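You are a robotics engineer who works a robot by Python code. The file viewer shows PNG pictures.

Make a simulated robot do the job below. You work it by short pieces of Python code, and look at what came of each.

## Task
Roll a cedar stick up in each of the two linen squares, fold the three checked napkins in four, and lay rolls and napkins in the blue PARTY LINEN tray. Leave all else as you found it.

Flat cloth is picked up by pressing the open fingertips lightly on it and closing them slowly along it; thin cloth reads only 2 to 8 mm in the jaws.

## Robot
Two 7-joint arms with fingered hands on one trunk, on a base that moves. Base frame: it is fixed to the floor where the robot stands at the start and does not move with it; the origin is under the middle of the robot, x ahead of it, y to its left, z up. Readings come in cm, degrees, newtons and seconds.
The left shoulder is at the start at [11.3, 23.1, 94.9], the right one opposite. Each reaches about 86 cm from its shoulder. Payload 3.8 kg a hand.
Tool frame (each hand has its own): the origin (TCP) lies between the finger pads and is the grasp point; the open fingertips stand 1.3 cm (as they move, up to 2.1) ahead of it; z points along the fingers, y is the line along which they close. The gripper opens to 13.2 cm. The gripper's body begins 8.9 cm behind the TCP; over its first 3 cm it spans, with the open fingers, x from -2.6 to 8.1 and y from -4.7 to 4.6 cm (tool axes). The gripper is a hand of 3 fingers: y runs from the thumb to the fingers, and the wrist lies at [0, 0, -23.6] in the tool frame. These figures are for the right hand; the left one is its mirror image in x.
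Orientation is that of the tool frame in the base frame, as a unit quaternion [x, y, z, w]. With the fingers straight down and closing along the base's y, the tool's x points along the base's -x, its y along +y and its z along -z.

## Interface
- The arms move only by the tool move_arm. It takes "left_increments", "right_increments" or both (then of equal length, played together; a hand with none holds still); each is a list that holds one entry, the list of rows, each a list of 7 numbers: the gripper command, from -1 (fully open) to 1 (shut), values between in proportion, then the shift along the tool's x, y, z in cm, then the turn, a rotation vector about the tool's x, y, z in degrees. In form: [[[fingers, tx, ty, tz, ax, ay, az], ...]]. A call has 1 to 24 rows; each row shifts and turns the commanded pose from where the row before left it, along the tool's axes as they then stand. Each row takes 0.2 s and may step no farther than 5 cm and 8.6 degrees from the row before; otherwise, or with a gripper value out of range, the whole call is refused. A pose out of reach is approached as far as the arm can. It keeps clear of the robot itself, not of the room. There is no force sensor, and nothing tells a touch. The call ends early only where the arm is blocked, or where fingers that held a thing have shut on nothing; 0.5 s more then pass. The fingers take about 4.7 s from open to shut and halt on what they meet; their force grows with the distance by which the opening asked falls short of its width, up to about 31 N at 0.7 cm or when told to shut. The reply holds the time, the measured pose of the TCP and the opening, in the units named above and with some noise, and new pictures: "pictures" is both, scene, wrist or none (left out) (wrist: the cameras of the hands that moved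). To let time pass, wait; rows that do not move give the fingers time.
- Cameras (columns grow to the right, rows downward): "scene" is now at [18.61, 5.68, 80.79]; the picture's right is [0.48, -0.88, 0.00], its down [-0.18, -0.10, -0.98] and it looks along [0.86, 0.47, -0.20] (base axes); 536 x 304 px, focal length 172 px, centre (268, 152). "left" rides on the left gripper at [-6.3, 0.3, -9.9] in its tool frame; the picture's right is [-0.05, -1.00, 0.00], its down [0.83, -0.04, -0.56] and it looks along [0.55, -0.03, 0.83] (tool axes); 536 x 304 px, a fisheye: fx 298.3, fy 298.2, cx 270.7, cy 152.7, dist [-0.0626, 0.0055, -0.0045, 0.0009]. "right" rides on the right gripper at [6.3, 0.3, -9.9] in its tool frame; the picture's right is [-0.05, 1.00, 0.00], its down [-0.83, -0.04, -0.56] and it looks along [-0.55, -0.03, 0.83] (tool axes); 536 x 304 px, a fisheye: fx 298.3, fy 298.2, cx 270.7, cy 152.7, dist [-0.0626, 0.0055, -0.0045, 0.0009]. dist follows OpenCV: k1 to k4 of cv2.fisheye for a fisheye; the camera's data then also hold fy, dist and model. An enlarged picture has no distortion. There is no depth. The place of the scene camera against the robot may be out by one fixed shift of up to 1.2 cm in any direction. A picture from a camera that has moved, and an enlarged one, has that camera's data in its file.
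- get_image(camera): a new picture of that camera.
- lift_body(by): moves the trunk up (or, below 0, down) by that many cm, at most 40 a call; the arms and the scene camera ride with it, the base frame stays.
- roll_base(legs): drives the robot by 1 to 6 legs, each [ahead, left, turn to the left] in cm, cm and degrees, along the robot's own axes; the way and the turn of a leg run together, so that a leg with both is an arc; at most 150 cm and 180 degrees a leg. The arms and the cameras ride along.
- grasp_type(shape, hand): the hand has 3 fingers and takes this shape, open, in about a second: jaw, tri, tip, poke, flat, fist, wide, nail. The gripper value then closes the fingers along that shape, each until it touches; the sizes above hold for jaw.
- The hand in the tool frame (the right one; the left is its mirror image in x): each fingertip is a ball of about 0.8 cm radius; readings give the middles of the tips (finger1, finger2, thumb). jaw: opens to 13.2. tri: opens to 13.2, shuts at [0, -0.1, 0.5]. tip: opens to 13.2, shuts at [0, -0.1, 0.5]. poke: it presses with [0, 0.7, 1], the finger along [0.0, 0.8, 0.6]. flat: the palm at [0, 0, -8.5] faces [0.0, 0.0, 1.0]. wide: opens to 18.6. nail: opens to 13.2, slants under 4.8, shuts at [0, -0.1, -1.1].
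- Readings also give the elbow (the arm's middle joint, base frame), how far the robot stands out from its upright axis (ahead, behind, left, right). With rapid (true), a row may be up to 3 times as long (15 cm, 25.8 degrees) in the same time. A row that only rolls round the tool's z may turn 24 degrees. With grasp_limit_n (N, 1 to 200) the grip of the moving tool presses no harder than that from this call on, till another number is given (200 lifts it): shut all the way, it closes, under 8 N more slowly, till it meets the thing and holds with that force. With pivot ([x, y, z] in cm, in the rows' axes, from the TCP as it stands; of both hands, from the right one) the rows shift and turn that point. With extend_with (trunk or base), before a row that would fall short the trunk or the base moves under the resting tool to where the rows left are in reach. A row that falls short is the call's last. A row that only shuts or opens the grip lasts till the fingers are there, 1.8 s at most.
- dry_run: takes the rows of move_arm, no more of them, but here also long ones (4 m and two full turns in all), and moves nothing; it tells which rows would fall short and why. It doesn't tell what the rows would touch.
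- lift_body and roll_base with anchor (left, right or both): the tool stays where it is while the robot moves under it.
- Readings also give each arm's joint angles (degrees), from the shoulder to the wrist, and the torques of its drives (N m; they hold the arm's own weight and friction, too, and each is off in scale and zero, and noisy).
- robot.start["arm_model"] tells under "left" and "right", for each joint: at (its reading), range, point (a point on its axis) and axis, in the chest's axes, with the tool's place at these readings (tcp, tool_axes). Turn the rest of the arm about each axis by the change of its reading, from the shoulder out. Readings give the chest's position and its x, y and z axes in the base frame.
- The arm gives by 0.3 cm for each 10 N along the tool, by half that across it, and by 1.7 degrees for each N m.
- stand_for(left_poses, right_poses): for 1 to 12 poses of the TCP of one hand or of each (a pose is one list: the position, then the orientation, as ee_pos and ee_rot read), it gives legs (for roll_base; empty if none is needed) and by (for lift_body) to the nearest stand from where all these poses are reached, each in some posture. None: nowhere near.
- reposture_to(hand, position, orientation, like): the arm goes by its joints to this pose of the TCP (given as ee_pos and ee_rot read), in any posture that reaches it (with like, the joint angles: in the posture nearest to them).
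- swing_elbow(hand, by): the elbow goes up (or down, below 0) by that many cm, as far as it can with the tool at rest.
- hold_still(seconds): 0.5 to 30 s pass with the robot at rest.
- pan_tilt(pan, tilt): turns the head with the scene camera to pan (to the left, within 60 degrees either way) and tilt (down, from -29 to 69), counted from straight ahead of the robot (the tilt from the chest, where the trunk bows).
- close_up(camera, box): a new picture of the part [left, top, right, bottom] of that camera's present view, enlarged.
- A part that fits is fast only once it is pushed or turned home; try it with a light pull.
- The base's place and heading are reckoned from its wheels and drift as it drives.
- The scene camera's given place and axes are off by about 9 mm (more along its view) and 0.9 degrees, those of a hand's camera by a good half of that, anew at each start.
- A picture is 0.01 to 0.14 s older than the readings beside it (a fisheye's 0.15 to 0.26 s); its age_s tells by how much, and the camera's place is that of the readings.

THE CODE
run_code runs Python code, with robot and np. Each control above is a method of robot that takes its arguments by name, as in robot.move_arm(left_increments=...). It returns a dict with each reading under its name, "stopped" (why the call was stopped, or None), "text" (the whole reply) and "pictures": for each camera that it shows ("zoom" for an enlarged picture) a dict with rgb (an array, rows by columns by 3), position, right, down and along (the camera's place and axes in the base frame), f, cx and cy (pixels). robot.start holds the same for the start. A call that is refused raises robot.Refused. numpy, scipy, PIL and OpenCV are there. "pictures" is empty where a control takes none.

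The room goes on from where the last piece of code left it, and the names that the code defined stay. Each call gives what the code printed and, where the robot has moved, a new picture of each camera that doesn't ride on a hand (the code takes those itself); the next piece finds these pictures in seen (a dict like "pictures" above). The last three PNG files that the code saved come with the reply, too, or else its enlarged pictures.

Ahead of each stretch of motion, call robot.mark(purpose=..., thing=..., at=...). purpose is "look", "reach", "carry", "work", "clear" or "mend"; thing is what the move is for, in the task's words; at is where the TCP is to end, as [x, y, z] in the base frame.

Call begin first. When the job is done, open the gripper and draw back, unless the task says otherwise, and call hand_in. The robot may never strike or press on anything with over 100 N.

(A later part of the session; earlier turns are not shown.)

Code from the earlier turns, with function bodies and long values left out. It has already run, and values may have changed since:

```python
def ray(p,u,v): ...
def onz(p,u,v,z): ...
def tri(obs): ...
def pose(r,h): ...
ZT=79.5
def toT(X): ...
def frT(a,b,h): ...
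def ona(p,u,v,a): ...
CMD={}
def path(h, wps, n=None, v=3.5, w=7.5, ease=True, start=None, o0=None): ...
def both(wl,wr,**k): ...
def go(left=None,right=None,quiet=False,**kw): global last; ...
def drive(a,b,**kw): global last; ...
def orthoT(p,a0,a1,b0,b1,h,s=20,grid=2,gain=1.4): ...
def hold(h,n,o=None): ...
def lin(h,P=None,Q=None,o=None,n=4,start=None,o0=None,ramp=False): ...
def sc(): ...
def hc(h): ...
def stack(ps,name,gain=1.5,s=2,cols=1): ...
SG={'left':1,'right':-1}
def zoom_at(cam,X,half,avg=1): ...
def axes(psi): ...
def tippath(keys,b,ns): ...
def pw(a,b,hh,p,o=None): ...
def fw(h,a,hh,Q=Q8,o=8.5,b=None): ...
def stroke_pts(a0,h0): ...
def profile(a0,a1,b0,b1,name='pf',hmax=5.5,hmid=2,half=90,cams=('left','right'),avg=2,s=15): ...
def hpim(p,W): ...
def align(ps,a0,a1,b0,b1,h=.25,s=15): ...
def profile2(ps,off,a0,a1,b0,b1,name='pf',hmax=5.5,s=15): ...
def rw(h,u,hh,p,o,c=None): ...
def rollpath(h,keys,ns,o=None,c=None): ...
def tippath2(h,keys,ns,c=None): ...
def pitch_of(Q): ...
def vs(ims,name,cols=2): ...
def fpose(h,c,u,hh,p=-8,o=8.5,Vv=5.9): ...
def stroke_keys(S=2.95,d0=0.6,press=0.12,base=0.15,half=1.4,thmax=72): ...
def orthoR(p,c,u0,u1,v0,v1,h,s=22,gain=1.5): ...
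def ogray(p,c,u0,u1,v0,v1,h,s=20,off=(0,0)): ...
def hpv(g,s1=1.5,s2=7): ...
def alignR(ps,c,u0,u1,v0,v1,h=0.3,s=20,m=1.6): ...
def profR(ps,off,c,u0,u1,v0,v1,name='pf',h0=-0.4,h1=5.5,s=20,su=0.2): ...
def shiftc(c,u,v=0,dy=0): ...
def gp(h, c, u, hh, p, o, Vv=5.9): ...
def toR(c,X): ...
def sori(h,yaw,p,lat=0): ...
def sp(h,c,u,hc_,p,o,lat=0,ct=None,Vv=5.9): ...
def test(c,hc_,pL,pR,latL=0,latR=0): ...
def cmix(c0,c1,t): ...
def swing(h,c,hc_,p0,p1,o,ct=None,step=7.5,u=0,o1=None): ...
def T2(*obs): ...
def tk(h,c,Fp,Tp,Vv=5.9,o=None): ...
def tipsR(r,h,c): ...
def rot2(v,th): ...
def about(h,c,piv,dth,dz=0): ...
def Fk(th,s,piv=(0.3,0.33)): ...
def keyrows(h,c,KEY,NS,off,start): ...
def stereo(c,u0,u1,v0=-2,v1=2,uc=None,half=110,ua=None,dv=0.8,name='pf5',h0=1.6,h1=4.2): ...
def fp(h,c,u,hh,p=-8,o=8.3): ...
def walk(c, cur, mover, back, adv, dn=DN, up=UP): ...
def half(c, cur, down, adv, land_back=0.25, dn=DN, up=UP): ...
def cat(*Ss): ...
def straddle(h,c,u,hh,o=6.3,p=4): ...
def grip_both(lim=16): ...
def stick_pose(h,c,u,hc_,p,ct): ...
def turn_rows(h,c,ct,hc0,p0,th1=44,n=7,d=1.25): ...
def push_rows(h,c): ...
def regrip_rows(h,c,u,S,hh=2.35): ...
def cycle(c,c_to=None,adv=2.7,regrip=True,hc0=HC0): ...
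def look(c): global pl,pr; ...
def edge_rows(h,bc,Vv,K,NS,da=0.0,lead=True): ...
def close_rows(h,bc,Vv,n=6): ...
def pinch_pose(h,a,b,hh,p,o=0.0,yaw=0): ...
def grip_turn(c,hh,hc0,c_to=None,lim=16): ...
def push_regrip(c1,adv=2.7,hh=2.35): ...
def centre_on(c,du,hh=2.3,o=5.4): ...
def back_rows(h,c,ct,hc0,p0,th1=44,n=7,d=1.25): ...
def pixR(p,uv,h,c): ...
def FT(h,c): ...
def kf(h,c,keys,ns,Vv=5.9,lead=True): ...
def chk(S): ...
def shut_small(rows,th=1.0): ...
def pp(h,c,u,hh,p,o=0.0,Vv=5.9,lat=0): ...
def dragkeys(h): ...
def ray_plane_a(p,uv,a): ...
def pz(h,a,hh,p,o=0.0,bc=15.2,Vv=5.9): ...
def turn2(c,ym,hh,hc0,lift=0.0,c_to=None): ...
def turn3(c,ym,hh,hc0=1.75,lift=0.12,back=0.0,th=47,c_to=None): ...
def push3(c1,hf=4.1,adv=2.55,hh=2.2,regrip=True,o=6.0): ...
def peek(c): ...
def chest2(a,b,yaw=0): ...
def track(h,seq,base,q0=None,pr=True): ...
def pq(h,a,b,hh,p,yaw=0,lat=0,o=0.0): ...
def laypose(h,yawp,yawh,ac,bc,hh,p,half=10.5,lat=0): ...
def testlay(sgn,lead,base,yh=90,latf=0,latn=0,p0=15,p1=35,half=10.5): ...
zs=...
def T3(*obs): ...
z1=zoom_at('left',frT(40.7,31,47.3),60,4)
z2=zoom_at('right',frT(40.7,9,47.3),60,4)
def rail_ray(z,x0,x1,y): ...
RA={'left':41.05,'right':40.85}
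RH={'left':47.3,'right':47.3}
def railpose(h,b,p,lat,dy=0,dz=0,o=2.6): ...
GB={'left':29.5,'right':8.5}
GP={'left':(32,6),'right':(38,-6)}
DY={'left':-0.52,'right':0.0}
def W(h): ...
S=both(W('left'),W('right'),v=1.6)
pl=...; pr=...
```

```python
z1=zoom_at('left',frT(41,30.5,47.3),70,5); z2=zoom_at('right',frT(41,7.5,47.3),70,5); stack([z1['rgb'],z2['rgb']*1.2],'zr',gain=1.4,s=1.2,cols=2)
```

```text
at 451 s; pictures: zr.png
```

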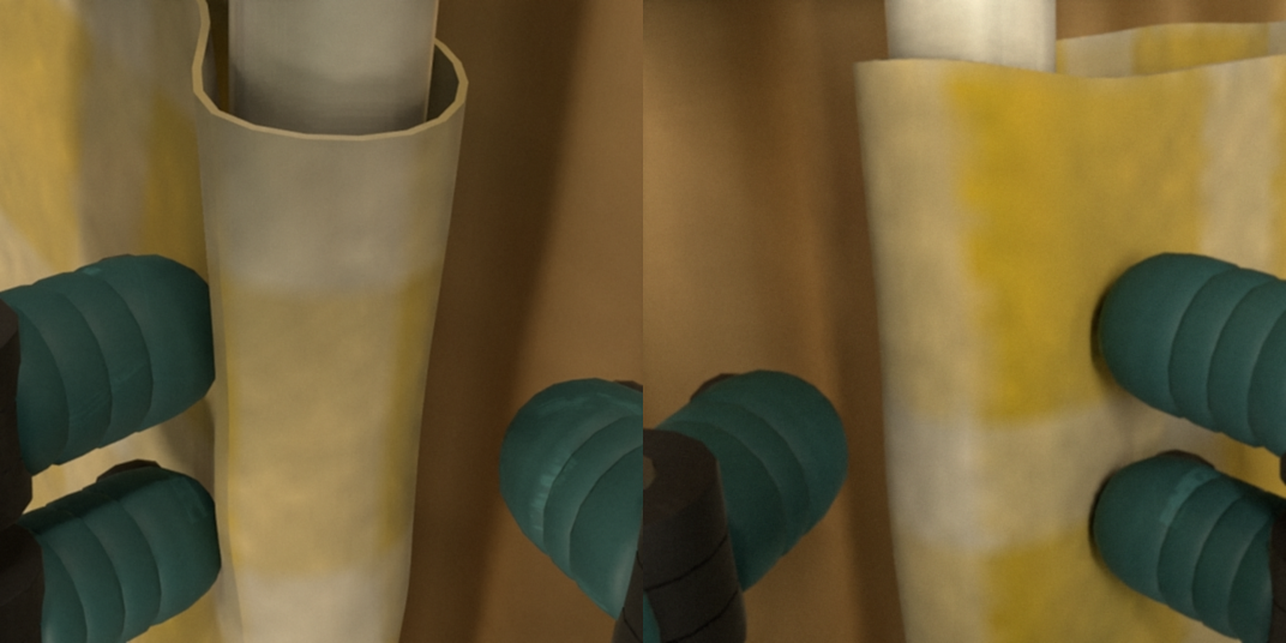

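```python
robot.mark(purpose='carry',thing='yellow checked napkin',at=frT(22,38,2).tolist())
P0,Q0=CMD['left']; Fb=P0+Q0.apply([0,2.14,0.5]); Q1=sori('left',0,43,6); P1=Fb-Q1.apply([0,1.75,0.5])
S=dict(left=lin('left',P1,Q1,o=2.3,n=2),right=hold('right',2,2.3))
S=cat(S,{h:[(S[h][-1][0],S[h][-1][1],0.0)]*2 for h in SG})
r=go(**S,grasp_limit_n=9)
S={h:lin(h,CMD[h][0]+CMD[h][1].apply([0,0,-2.4]),o=0.0,n=8)+[(CMD[h][0]+CMD[h][1].apply([0,0,-2.4]),CMD[h][1],0.0)] for h in SG}
r=go(**S)
pl=hc('left'); pr=hc('right'); stack([pl,pr],'hands',gain=1.3,s=2)
z=zoom_at('scene',frT(40,19,42),70,5); stack([z],'s1',gain=1.6,s=2)
```

```text
left T [39.97 29.47 48.41] err [-0.65 -0.08  0.41] rot err 0.2 gap 0.42 q [134.5, 48.9, -104.1, 60.5, 107.1, -60.3, -143.0] 
   tips [[-1.26, 1.22, 0.55], [1.27, 0.87, 0.49], [0.03, -0.84, 0.22]] tipH [47.08 47.56 48.83] tq [14.54, 2.35, 2.65, -2.28, -1.26, 0.64, 0.05]
right T [39.86  8.58 48.29] err [-0.69  0.02  0.6 ] rot err 0.2 gap 0.3 q [135.9, 26.4, -108.6, 35.2, 109.6, -74.7, -143.9] 
   tips [[1.21, 0.8, 0.41], [-1.2, 1.11, 0.51], [-0.02, -0.69, 0.33]] tipH [47.58 47.11 48.46] tq [13.58, 5.78, 1.13, -4.41, -0.62, 1.19, 0.06]
t 453.4 stopped None chest [7.33, -19.96, 117.29]
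left T [38.83 29.73 49.74] err [-0.16 -0.07 -0.  ] rot err 0.1 gap 0.18 q [136.5, 50.9, -103.5, 63.4, 106.5, -62.0, -141.6] 
   tips [[-1.21, 0.79, 0.52], [1.2, 0.69, 0.34], [-0.06, -0.61, 0.16]] tipH [48.73 49.11 50.04] tq [17.27, 2.01, 4.17, -1.68, -0.56, 0.29, 0.11]
right T [38.92  8.74 49.74] err [-0.16 -0.06  0.17] rot err 0.2 gap 0.16 q [138.1, 28.0, -107.9, 38.1, 109.1, -76.2, -142.4] 
   tips [[1.24, 0.79, 0.39], [-1.24, 0.53, 0.36], [0.04, -0.63, 0.15]] tipH [49.05 49.03 50.01] tq [16.43, 5.59, 2.36, -4.7, -0.4, 0.42, 0.04]
t 456.1 stopped None chest [7.67, -19.92, 117.28]
at 457 s; pictures: scene, hands.png, s1.png
```

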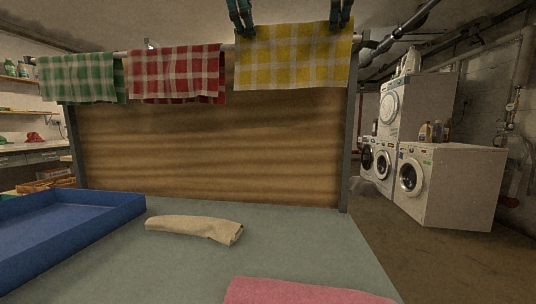

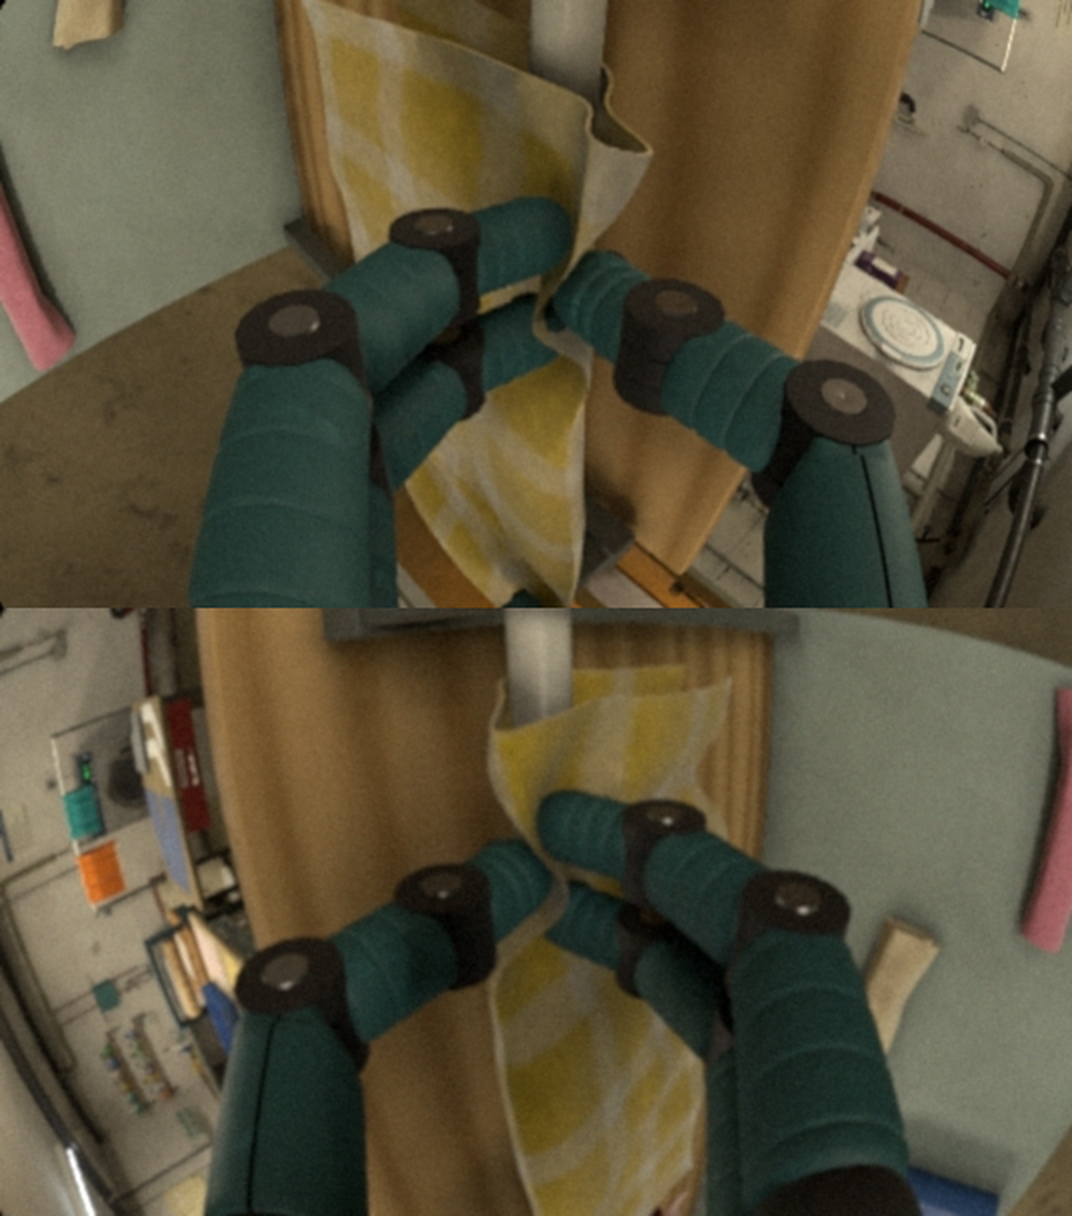

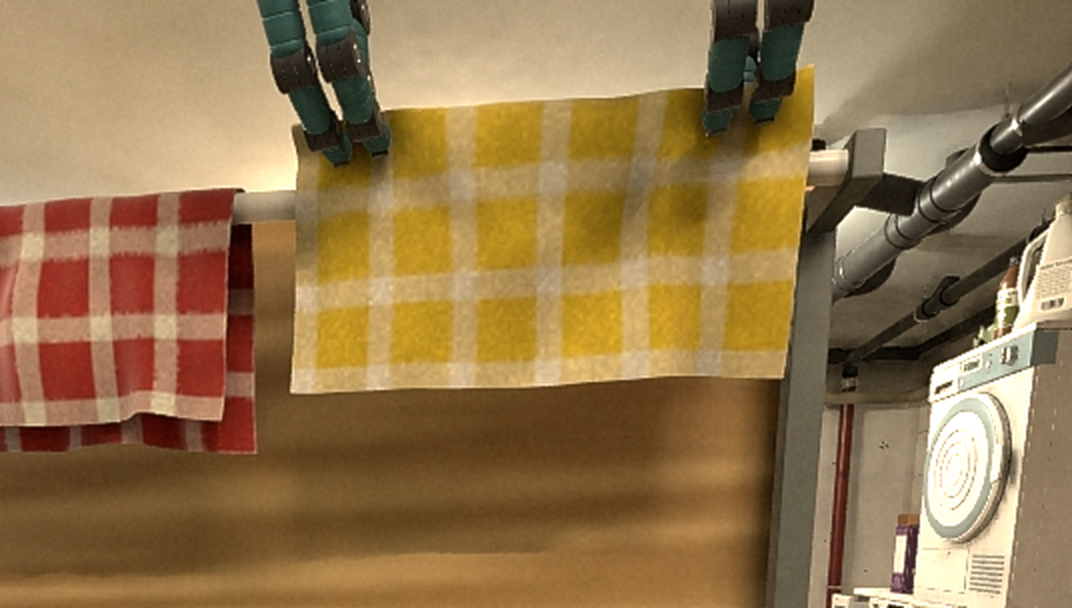

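```python
def W(h):
    lt=GP[h][1]; b=GB[h]
    return [pq(h,34.5,b,56.5,43,0,lt),pq(h,28.0,b-0.7,58.0,42,0,lt),pq(h,23.5,b-1.8,50,32,0,lt),pq(h,22.5,b-2.8,41,25,0,lt)]
S=both(W('left'),W('right'),v=3.2)
if chk(S):
    r=go(**S)
    pl=hc('left'); pr=hc('right'); stack([pl,pr],'hands',gain=1.3,s=2)
    z=zoom_at('scene',frT(22.5,16,35),110,3); stack([z],'s1',gain=1.6,s=2)
```

```text
left 13 max step 3.51 3.23
right 13 max step 3.52 3.24
left T [22.12 26.72 41.37] err [-0.17 -0.03 -0.08] rot err 0.1 gap 0.18 q [142.1, 61.6, -104.6, 97.8, 112.8, -69.1, -120.9] 
   tips [[-1.21, 0.79, 0.52], [1.2, 0.69, 0.34], [-0.06, -0.61, 0.16]] tipH [40.45 40.89 41.48] tq [13.2, -0.13, 5.19, -2.21, -0.33, 0.0, 0.04]
right T [22.16  5.7  41.52] err [-0.13 -0.05  0.07] rot err 0.2 gap 0.16 q [146.1, 51.8, -108.5, 93.0, 111.3, -76.4, -116.4] 
   tips [[1.24, 0.79, 0.39], [-1.24, 0.53, 0.36], [0.04, -0.63, 0.15]] tipH [40.95 40.85 41.66] tq [12.68, 1.89, 4.51, -5.25, -0.31, 0.0, 0.0]
t 460.1 stopped None chest [7.53, -19.95, 117.43]
at 461 s; pictures: scene, hands.png, s1.png
```

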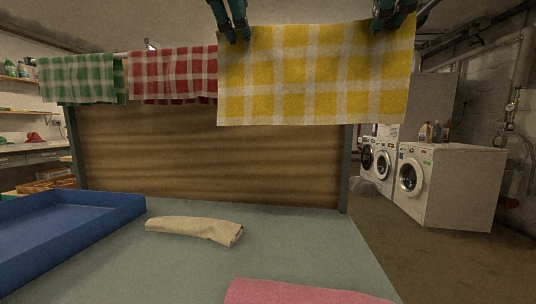

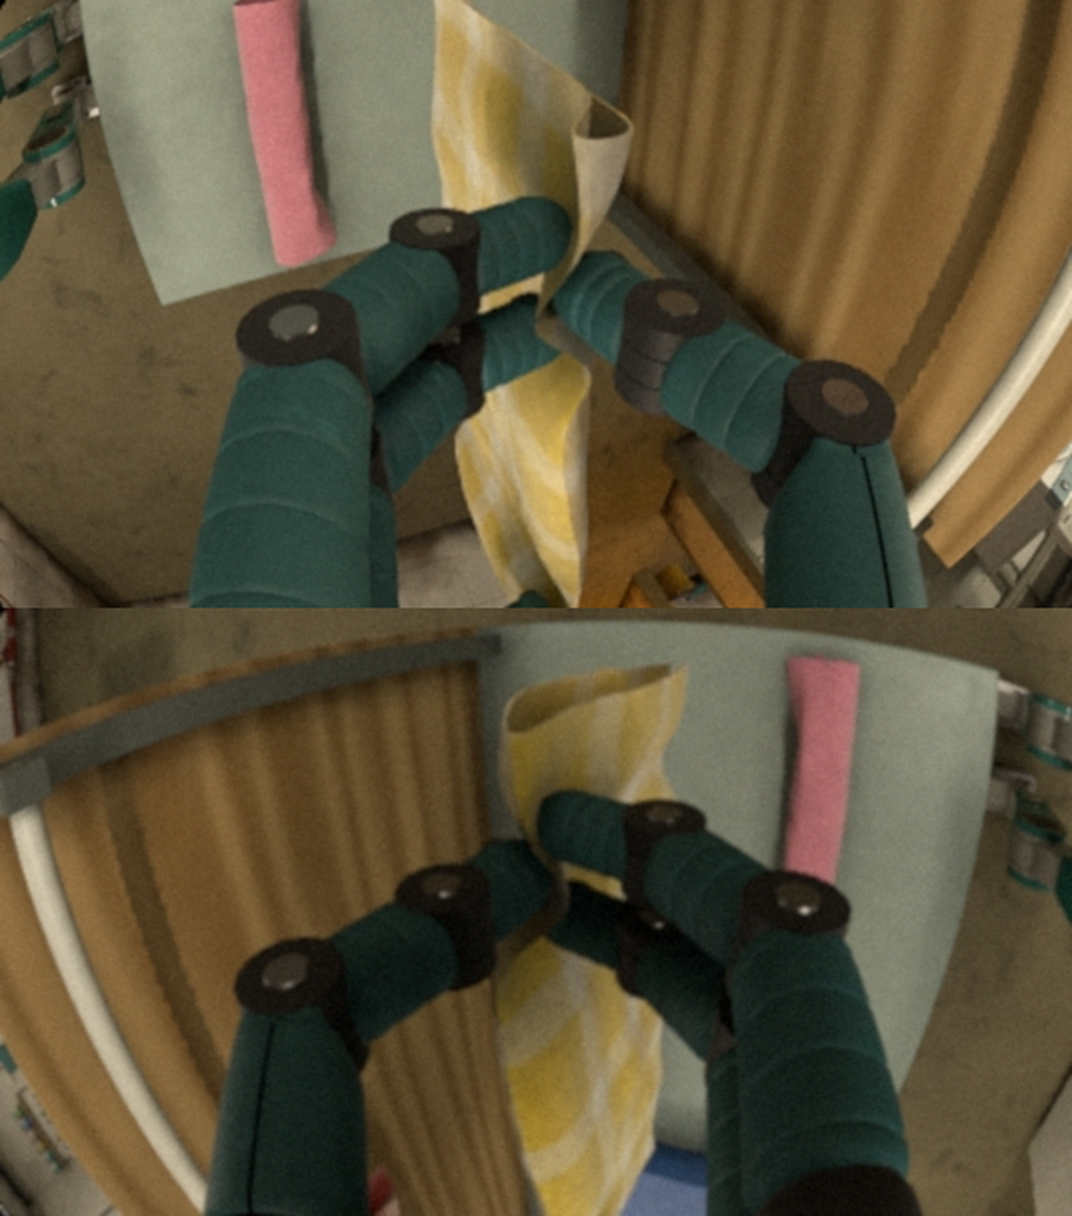

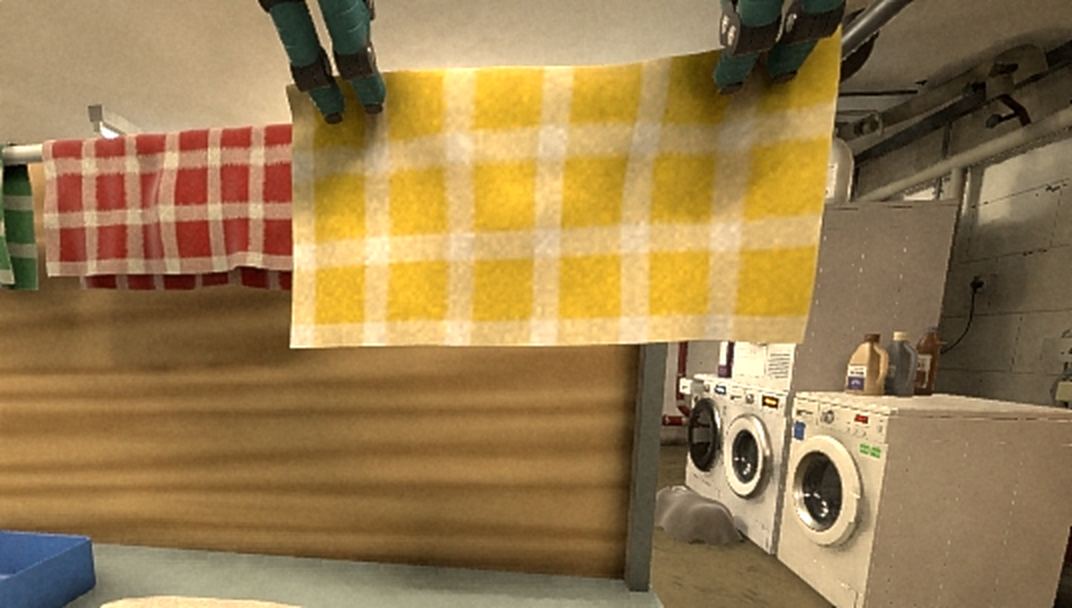

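```python
r=drive(-37.3,44.5)
r=robot.pan_tilt(pan=0,tilt=45); last=r
for h in SG: print(h,toT(pose(r,h)[0]),r[h+'_joint angles'])
p=sc(); stack([p],'s0',gain=1.4,s=2)
vs([orthoT(p,-6,42,20,75,0.0,s=14)],'ort',1)
```

```text
base [-37.39  44.99] 5.0 None [55.0, 28.0, 44.0, 39.0]
left [14.6  55.39 41.39] [142.1, 61.6, -104.6, 97.7, 112.8, -69.1, -121.0]
right [14.37 34.44 41.57] [146.1, 51.7, -108.5, 92.8, 111.4, -76.5, -116.5]
at 467 s; pictures: scene, s0.png, ort.png
```

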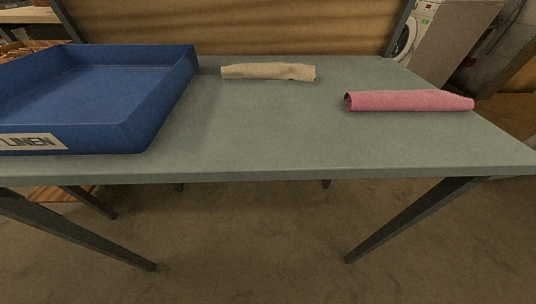

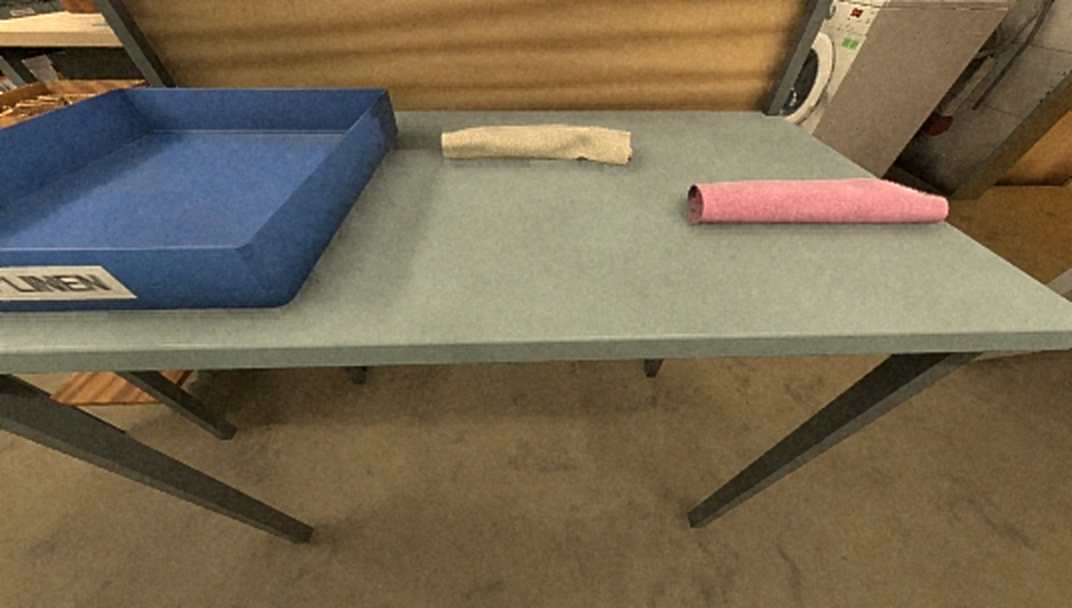

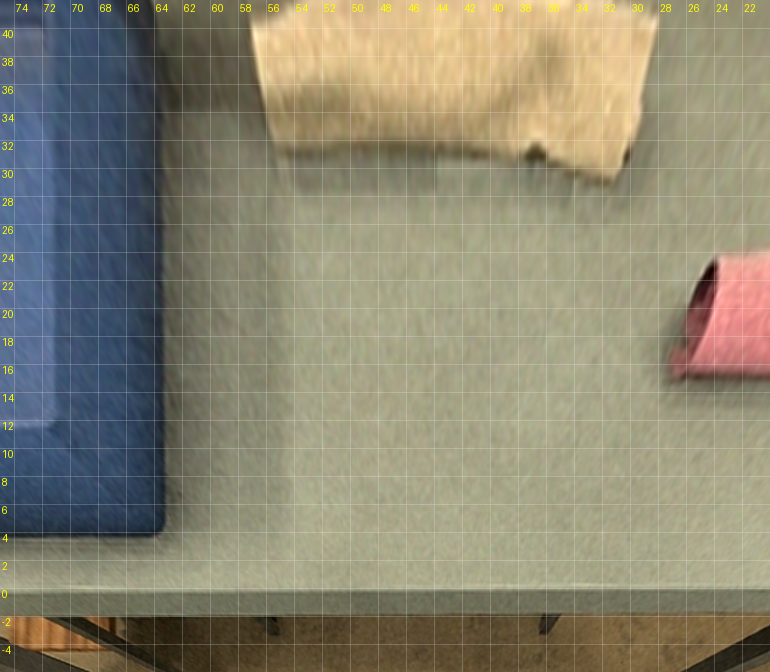

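```python
def layW(h,ac=11.2,b1=41.0,yh=80,latf=-28,latn=12):
    lt=latf if h=='right' else latn; l0=GP[h][1]
    return [laypose(h,45,yh/2,13.0,b1+8.5,28.5,22,10.5,(lt+l0)/2),laypose(h,85,yh-4,11.4,b1+13.0,16.5,16,10.5,lt),laypose(h,90,yh,ac,b1+12.0,12.0,15,10.5,lt),laypose(h,90,yh,ac,b1+6.2,6.6,22,10.5,lt),laypose(h,90,yh,ac,b1,1.8,30,10.5,lt)]
S=both(layW('left'),layW('right'),v=3.0,w=7)
d=np.array([np.linalg.norm(a[0]+a[1].apply([0,0,.5])-b[0]-b[1].apply([0,0,.5])) for a,b in zip(S['left'],S['right'])]); print(np.round(d,1))
print(chk(S))
for h in SG:
    track(h,S[h][::2],(-37.39,44.99,-0.72))
    P,Q,o=S[h][-1]; print([np.round(toT(P+Q.apply(x)),1).tolist() for x in([1.2,0.7,0.5],[-1.2,0.7,0.5],[0,-0.6,0.4])])
```

```text
[20.7 20.4 20.4 20.5 20.7 20.8 20.6 20.3 20.2 20.4 20.8 21.  21.  21.
 21.  21.  21.  21.  21.  21. ]
left 20 max step 2.99 6.76
right 20 max step 3.27 6.72
True
left maxerr 0.00 q end [ 120    0 -118   88   98  -71    3] margin [24 23 27 17 52 44 55]
[[1.7, 40.1, 1.7], [-0.5, 40.7, 1.2], [0.8, 41.5, 2.2]]
right maxerr 0.00 q end [  97   39 -110   90   43  -29 -145] margin [25 43 33 53 54 40  7]
[[22.6, 39.9, 1.9], [20.6, 40.9, 1.0], [21.7, 41.5, 2.2]]
at 467 s; pictures: scene
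```

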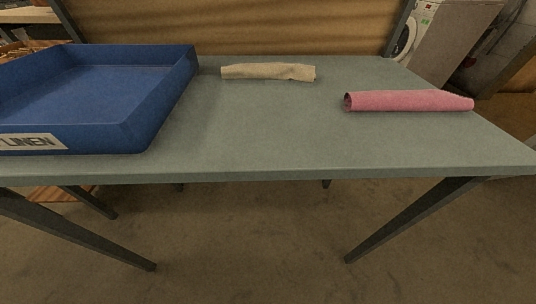

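```python
def layW(h,ac=11.2,b1=41.0,yh=80,latf=-28,latn=12):
    lt=latf if h=='right' else latn; l0=GP[h][1]; hf=2.2 if h=='right' else 1.8
    return [laypose(h,22,yh/4,13.8,b1+6,35,23,10.5,(lt+3*l0)/4),laypose(h,45,yh/2,13.0,b1+8.5,28.5,22,10.5,(lt+l0)/2),laypose(h,67,yh*.74,12.2,b1+11,22,19,10.5,(3*lt+l0)/4),laypose(h,86,yh-4,11.4,b1+13.0,16.0,16,10.5,lt),laypose(h,90,yh,ac,b1+12.0,12.0,15,10.5,lt),laypose(h,90,yh,ac,b1+6.2,6.7,22,10.5,lt),laypose(h,90,yh,ac,b1,hf,30,10.5,lt)]
S=both(layW('left'),layW('right'),v=2.6,w=6)
if chk(S):
    robot.mark(purpose='work',thing='yellow checked napkin',at=S['right'][-1][0].tolist())
    r=go(**S)
    pl=hc('left'); pr=hc('right'); stack([pl,pr],'hands',gain=1.3,s=2)
    z=zoom_at('scene',frT(10,45,0),80,3); stack([z],'s1',gain=1.5,s=2)
```

```text
left 23 max step 2.56 5.73
right 23 max step 2.75 5.77
left T [ 0.58 40.75  2.2 ] err [ 0.02 -0.03 -0.02] rot err 0.4 gap 0.18 q [119.6, -3.9, -119.3, 83.5, 100.6, -71.4, 2.3] 
   tips [[-1.21, 0.79, 0.52], [1.2, 0.69, 0.34], [-0.06, -0.61, 0.16]] tipH [1.15 1.78 2.36] tq [13.5, 4.13, 4.29, 0.33, 0.61, -0.26, 0.13]
right T [21.11 40.89  2.4 ] err [-0.32  0.07 -0.18] rot err 0.5 gap 0.16 q [97.0, 40.4, -112.6, 91.6, 37.6, -26.3, -138.8] 
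   tips [[1.18, 0.59, 0.47], [-1.24, 0.53, 0.36], [-0.02, -0.75, 0.28]] tipH [2.22 1.36 2.55] tq [18.07, 5.18, 5.51, -3.45, -0.42, -0.39, 0.04]
t 471.8 stopped None chest [-3.09, 8.65, 117.47]
at 472 s; pictures: scene, hands.png, s1.png
```

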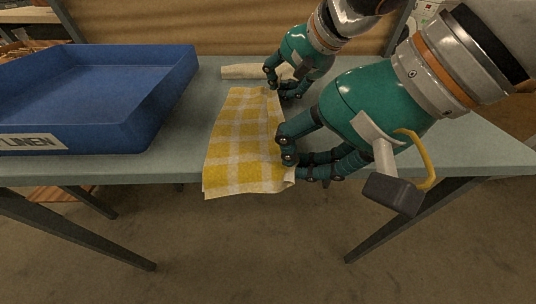

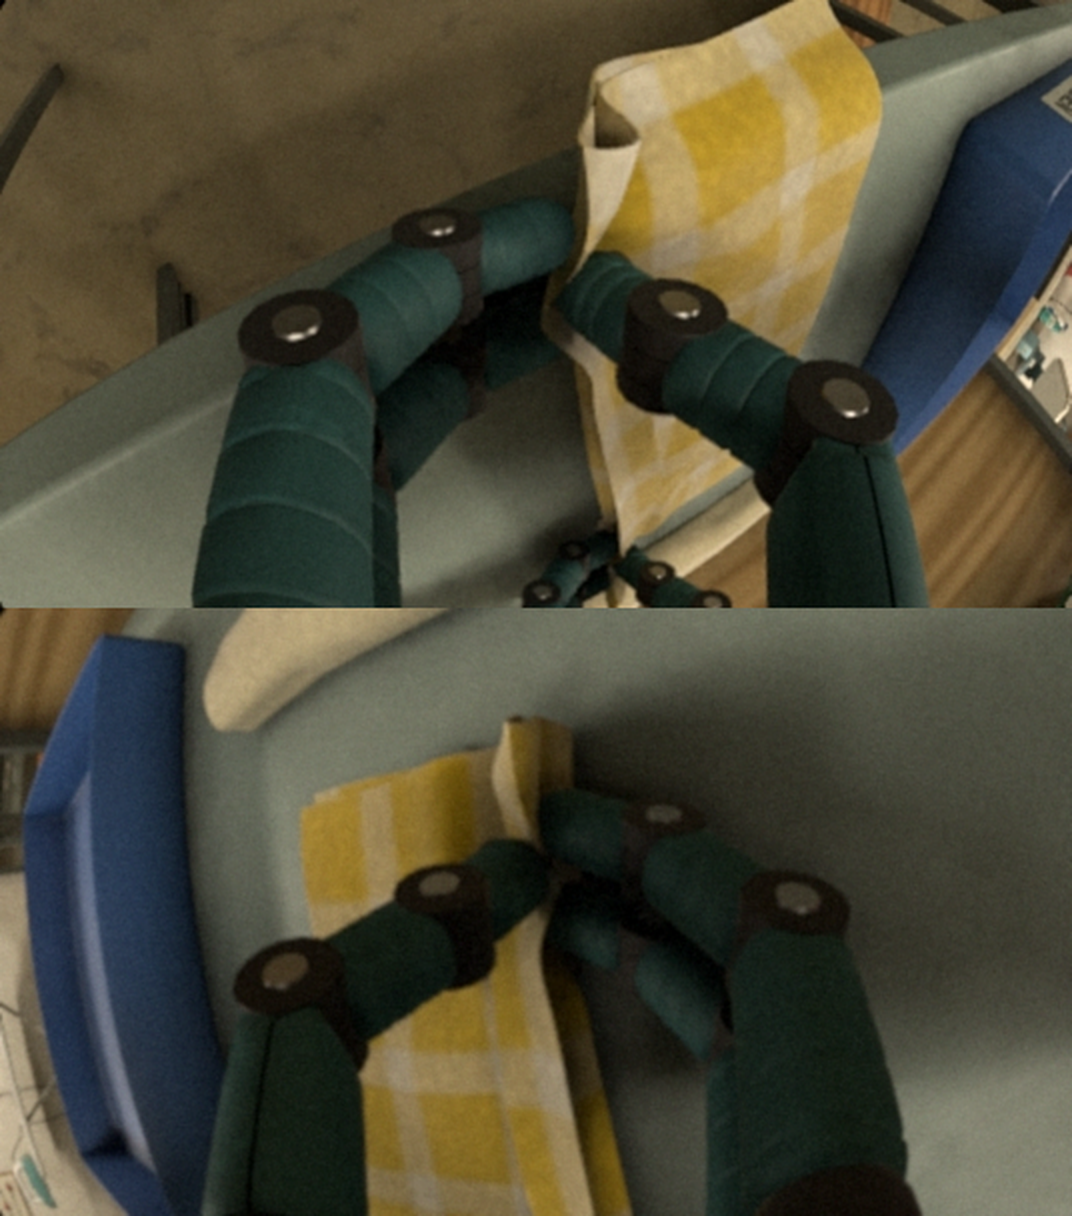

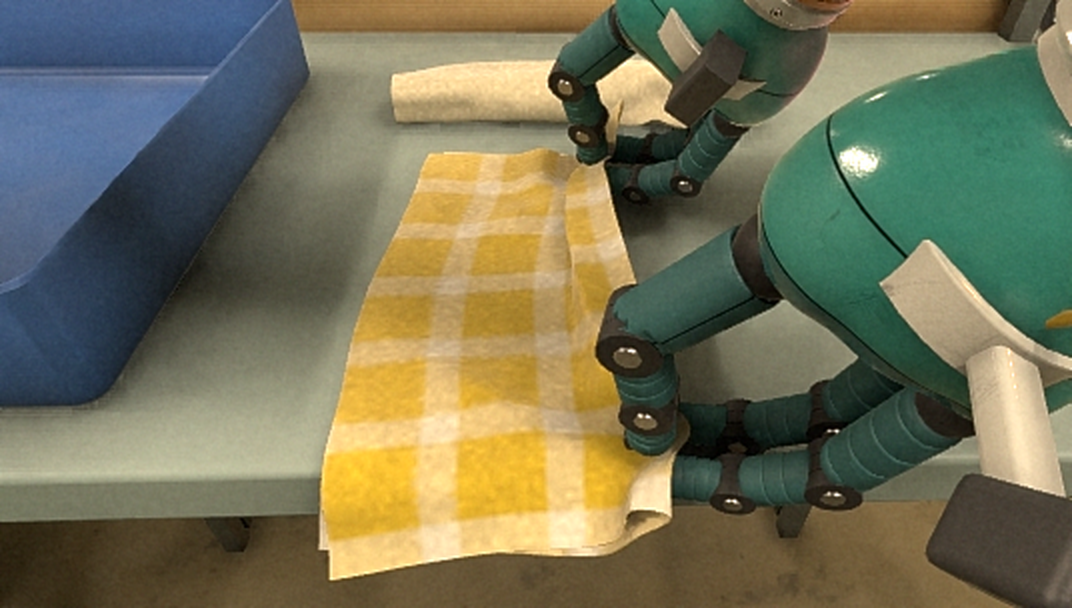

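```python
def relW(h,ac=11.2,b1=41.0,yh=80,latf=-28,latn=12):
    lt=latf if h=='right' else latn; hf=2.2 if h=='right' else 1.8
    w=[laypose(h,90,yh,ac,b1-1.0,hf+0.4,22,10.5,lt),laypose(h,90,yh,ac,b1-4.0,hf+0.5,10,10.5,lt*0.8),laypose(h,90,yh-10,ac,b1-5.0,hf+3.0,10,10.5,lt*0.7)]
    return [(P,Q,3.0) for P,Q,o in w]
S={}
for h in SG:
    w=relW(h); a=lin(h,w[0][0],w[0][1],3.0,n=5); S[h]=a+path(h,w[1:],n=6,start=w[0][:2],o0=3.0)
if chk(S):
    robot.mark(purpose='clear',thing='yellow checked napkin',at=S['right'][-1][0].tolist())
    r=go(**S)
    pl=hc('left'); pr=hc('right'); stack([pl,pr],'hands',gain=1.3,s=2)
    z=zoom_at('scene',frT(10,45,0),80,3); stack([z],'s1',gain=1.5,s=2)
    vs([orthoT(z,-6,30,32,60,0.4,s=20)],'ort',1)
```

```text
left 11 max step 1.18 5.08
right 11 max step 1.22 5.32
left T [ 0.56 35.82  5.28] err [-0.05 -0.13 -0.01] rot err 0.3 gap 3.06 q [120.7, 8.8, -111.8, 92.6, 97.1, -57.2, -5.9] 
   tips [[-1.22, 2.32, 0.48], [1.25, 2.27, 0.54], [0.02, -2.38, 0.36]] tipH [4.24 4.55 5.34] tq [15.01, 4.81, 4.29, -0.64, -0.16, -0.32, 0.13]
right T [21.48 36.03  5.67] err [-0.03  0.05  0.01] rot err 0.3 gap 3.12 q [113.0, 34.2, -124.1, 84.7, 89.0, -36.1, -170.8] 
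   tips [[1.17, 2.26, 0.52], [-1.19, 2.29, 0.48], [0.0, -2.41, 0.45]] tipH [5.17 4.43 5.68] tq [17.75, 4.65, 3.78, -3.11, -0.28, 0.02, 0.07]
t 474.5 stopped None chest [-3.04, 8.63, 117.43]
at 474 s; pictures: scene, hands.png, s1.png, ort.png
```

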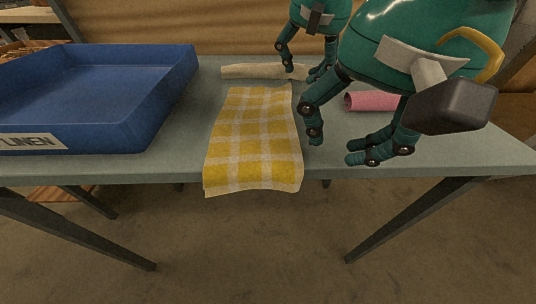

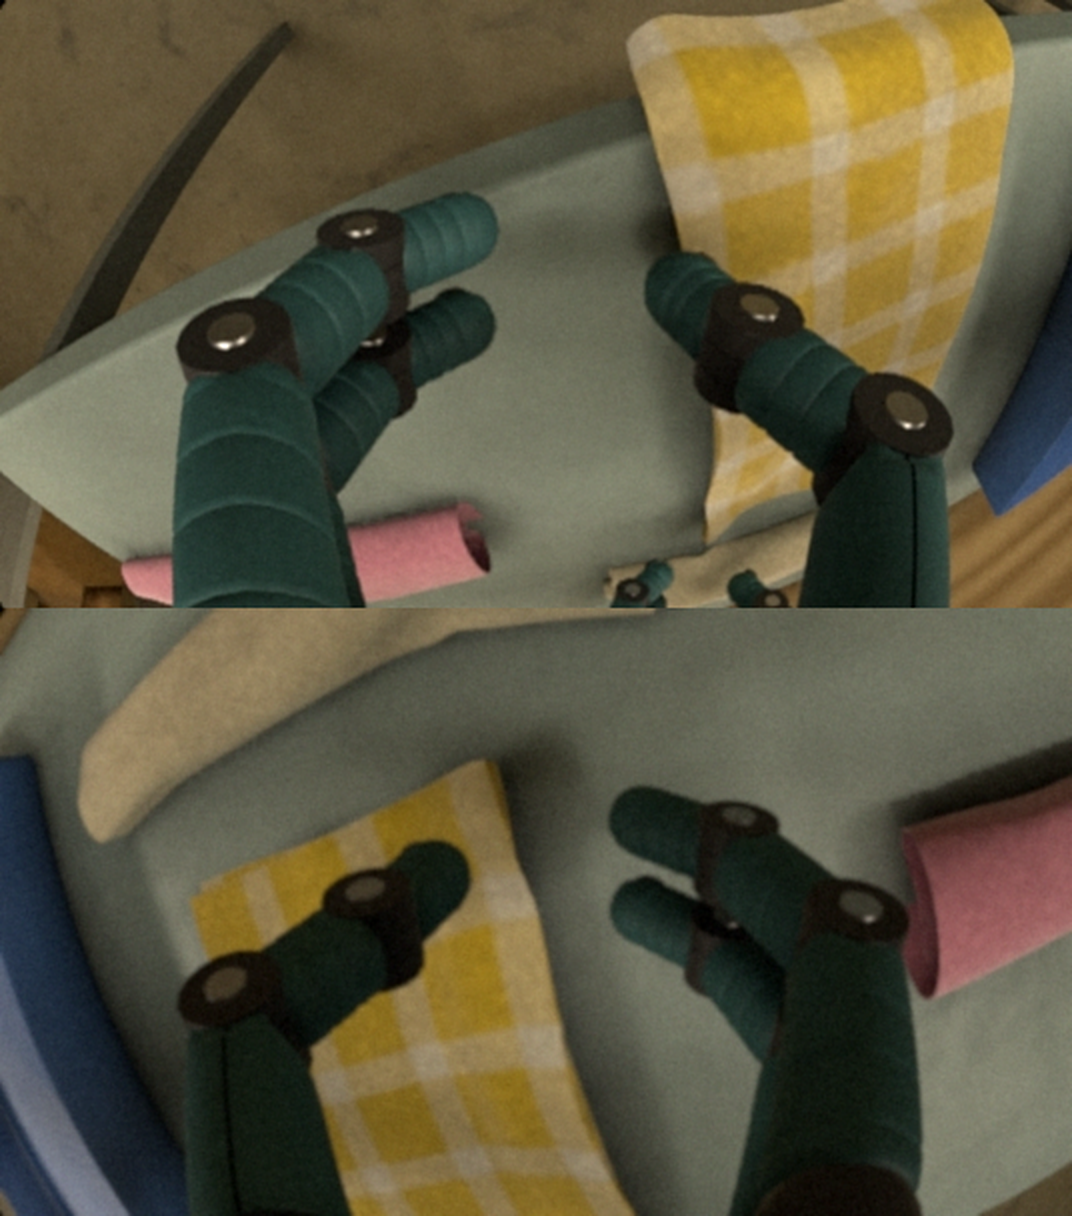

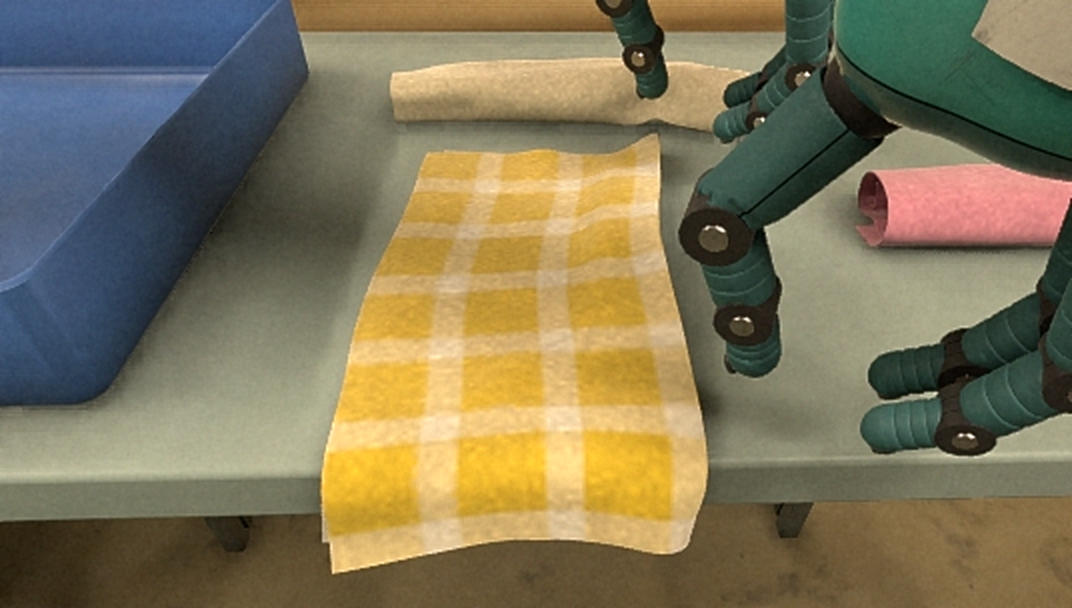

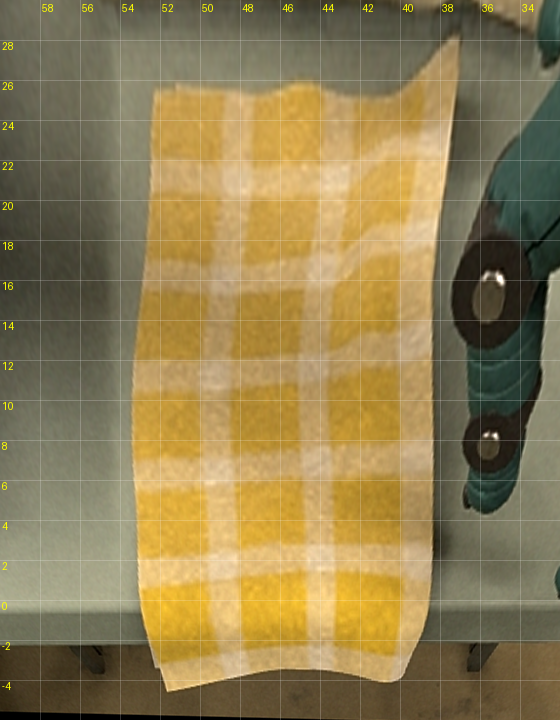

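```python
BC=45.9; VV=4.9; cE=(0,BC,0)
def toedge(h):
    if h=='left': w=[pq(h,0.5,43,9,12,38,6,5.5),pq(h,-0.5,BC+VV,7,14,4,0,7.5)]
    else: w=[pq(h,14,37.5,10,12,40,-8,5.5),pq(h,3,BC-VV-0.5,7.5,14,6,0,7.5)]
    return w+[tk(h,cE,(-6.0,1.0),(3.0,4.0),VV),tk(h,cE,(-6.2,-2.9),(3.2,2.6),VV)]
S=both(toedge('left'),toedge('right'),v=3.0,w=8)
if chk(S):
    robot.mark(purpose='reach',thing='yellow checked napkin',at=frT(-0.5,BC-VV,1.3).tolist())
    r=go(**S)
    pl=hc('left'); pr=hc('right'); stack([pl,pr],'hands',gain=1.4,s=2)
```

```text
left 16 max step 3.14 7.14
right 16 max step 3.14 7.53
left T [-1.78 50.76  0.26] err [-0.04 -0.04  0.  ] rot err 0.3 gap 9.12 q [111.0, 21.6, -126.9, 128.3, 39.0, -67.5, -28.8] 
   tips [[-1.18, 5.36, 0.59], [1.23, 5.39, 0.49], [0.06, -5.52, 0.49]] tipH [-2.95 -2.87  2.61] tq [14.45, 3.21, 3.38, 1.16, -0.2, -0.37, 0.02]
right T [-1.84 41.02  0.3 ] err [-0.1   0.02  0.04] rot err 0.5 gap 9.1 q [112.2, 18.5, -125.4, 125.7, 41.3, -66.1, -29.7] 
   tips [[1.18, 5.34, 0.47], [-1.18, 5.28, 0.62], [-0.01, -5.44, 0.45]] tipH [-2.8  -2.89  2.65] tq [13.21, 4.86, 3.51, -0.08, -0.09, -0.31, 0.0]
t 478.1 stopped None chest [-3.05, 8.62, 117.43]
at 478 s; pictures: scene, hands.png
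```

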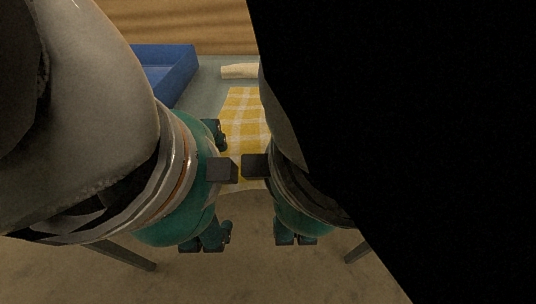

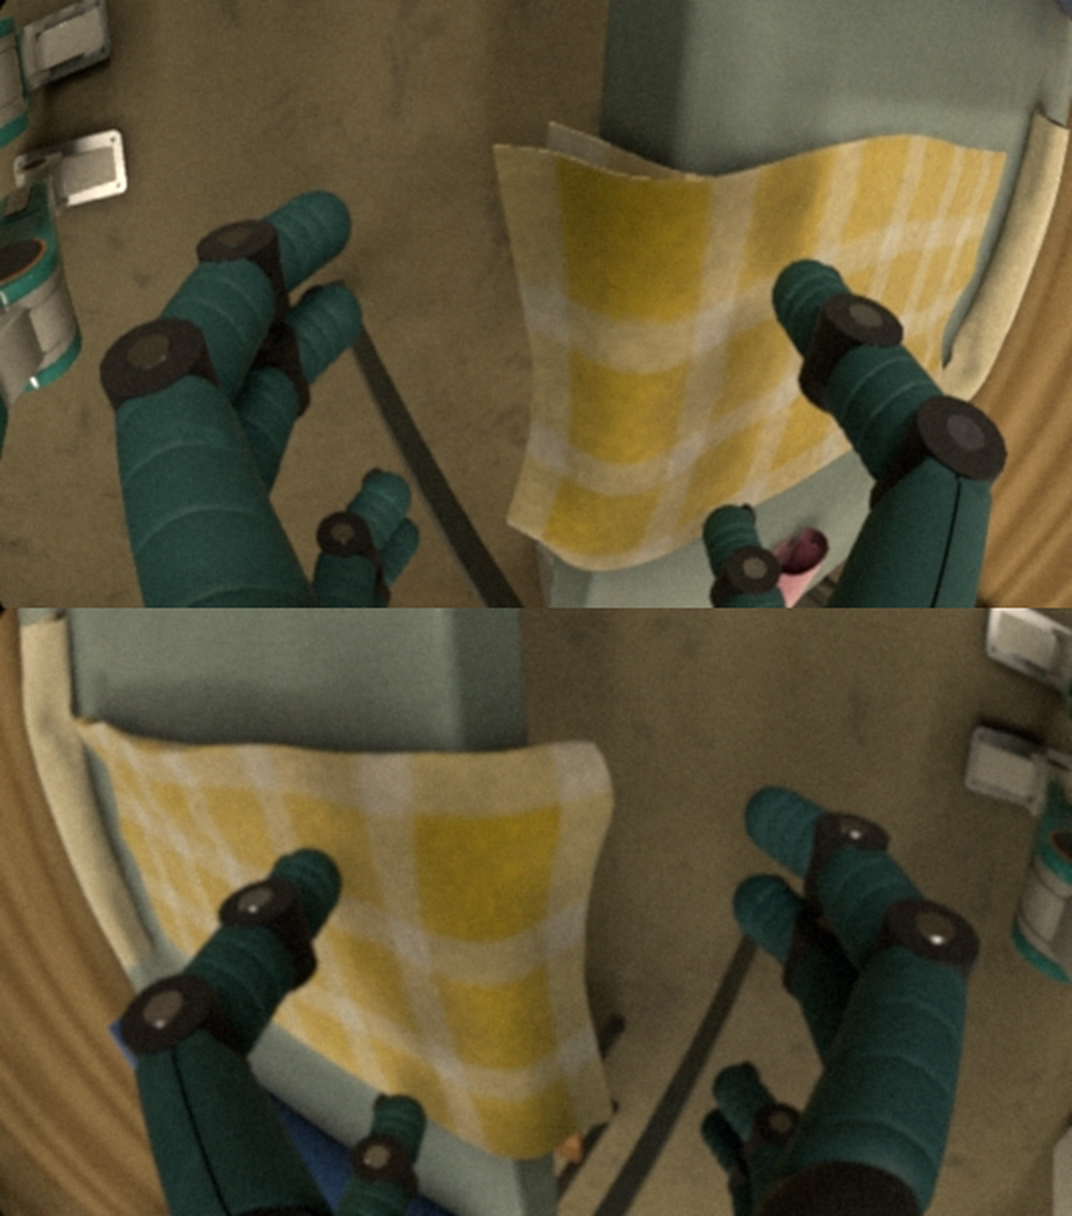

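```python
def onh(p,u,v,h): return np.round(toT(onz(p,u/2,v/2,ZT+h)),2)
print('table L',onh(pl,682,100,-0.12),onh(pl,603,100,-2.8),' R',onh(pr,455,72,-0.12),onh(pr,522,72,-2.8))
for nm,(a,b) in dict(topL=((495,145),(612,504)),lowL=((550,123),(572,552)),fold=((509,522),(595,137)),s1=((525,302),(597,462)),s2=((524,455),(585,307))).items():
    print(nm,T3((pl,*a),(pr,*b)))
```

```text
table L [ 0.77 54.29 -0.12] [ 0.81 53.54 -2.8 ]  R [ 0.29 36.83 -0.12] [ 0.36 37.44 -2.8 ]
topL (array([-2.16, 52.77, -2.8 ]), [0.13, 0.13])
lowL (array([-1.73, 53.78, -0.85]), [0.1, 0.1])
fold (array([-1.61, 38.89, -2.65]), [0.03, 0.03])
s1 (array([-1.93, 49.23, -1.74]), [0.18, 0.18])
s2 (array([-1.54, 43.38, -1.97]), [0.08, 0.08])
at 478 s; pictures: none, as the robot has not moved
```

```python
TA={'left':0.95,'right':0.5}
KN=[(-4.0,-4.3,2.4,2.3),(-1.7,-4.2,3.2,2.2),(-1.5,-2.6,2.6,2.3),(-1.9,-1.0,1.6,2.6),(-2.4,-0.1,0.3,2.7)]
S={h:edge_rows(h,BC,VV,KN,[3,3,3,3,2]) for h in SG}
if chk(S):
    r=go(**S)
    pl=hc('left'); pr=hc('right'); stack([pl,pr],'hands',gain=1.4,s=2)
```

```text
left 14 max step 0.72 5.9
right 14 max step 0.63 6.36
left T [-0.5  50.73  1.66] err [-0.06 -0.07  0.03] rot err 0.2 gap 2.18 q [107.7, 14.3, -129.4, 129.2, 30.7, -87.2, -19.4] 
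   tips [[-1.2, 1.66, 0.51], [1.22, 1.77, 0.5], [-0.03, -1.87, 0.41]] tipH [0.11 0.04 2.72] tq [13.84, 3.18, 2.87, 1.58, -0.25, -0.57, 0.04]
right T [-0.97 41.03  1.66] err [-0.08  0.03 -0.01] rot err 0.2 gap 2.36 q [109.3, 9.8, -128.5, 126.9, 32.8, -87.0, -18.9] 
   tips [[1.19, 2.03, 0.52], [-1.18, 1.85, 0.57], [0.05, -1.98, 0.4]] tipH [-0.18 -0.08  2.83] tq [12.1, 3.52, 2.98, 0.57, -0.2, -0.59, 0.04]
t 481.4 stopped None chest [-3.08, 8.63, 117.46]
at 482 s; pictures: scene, hands.png
```

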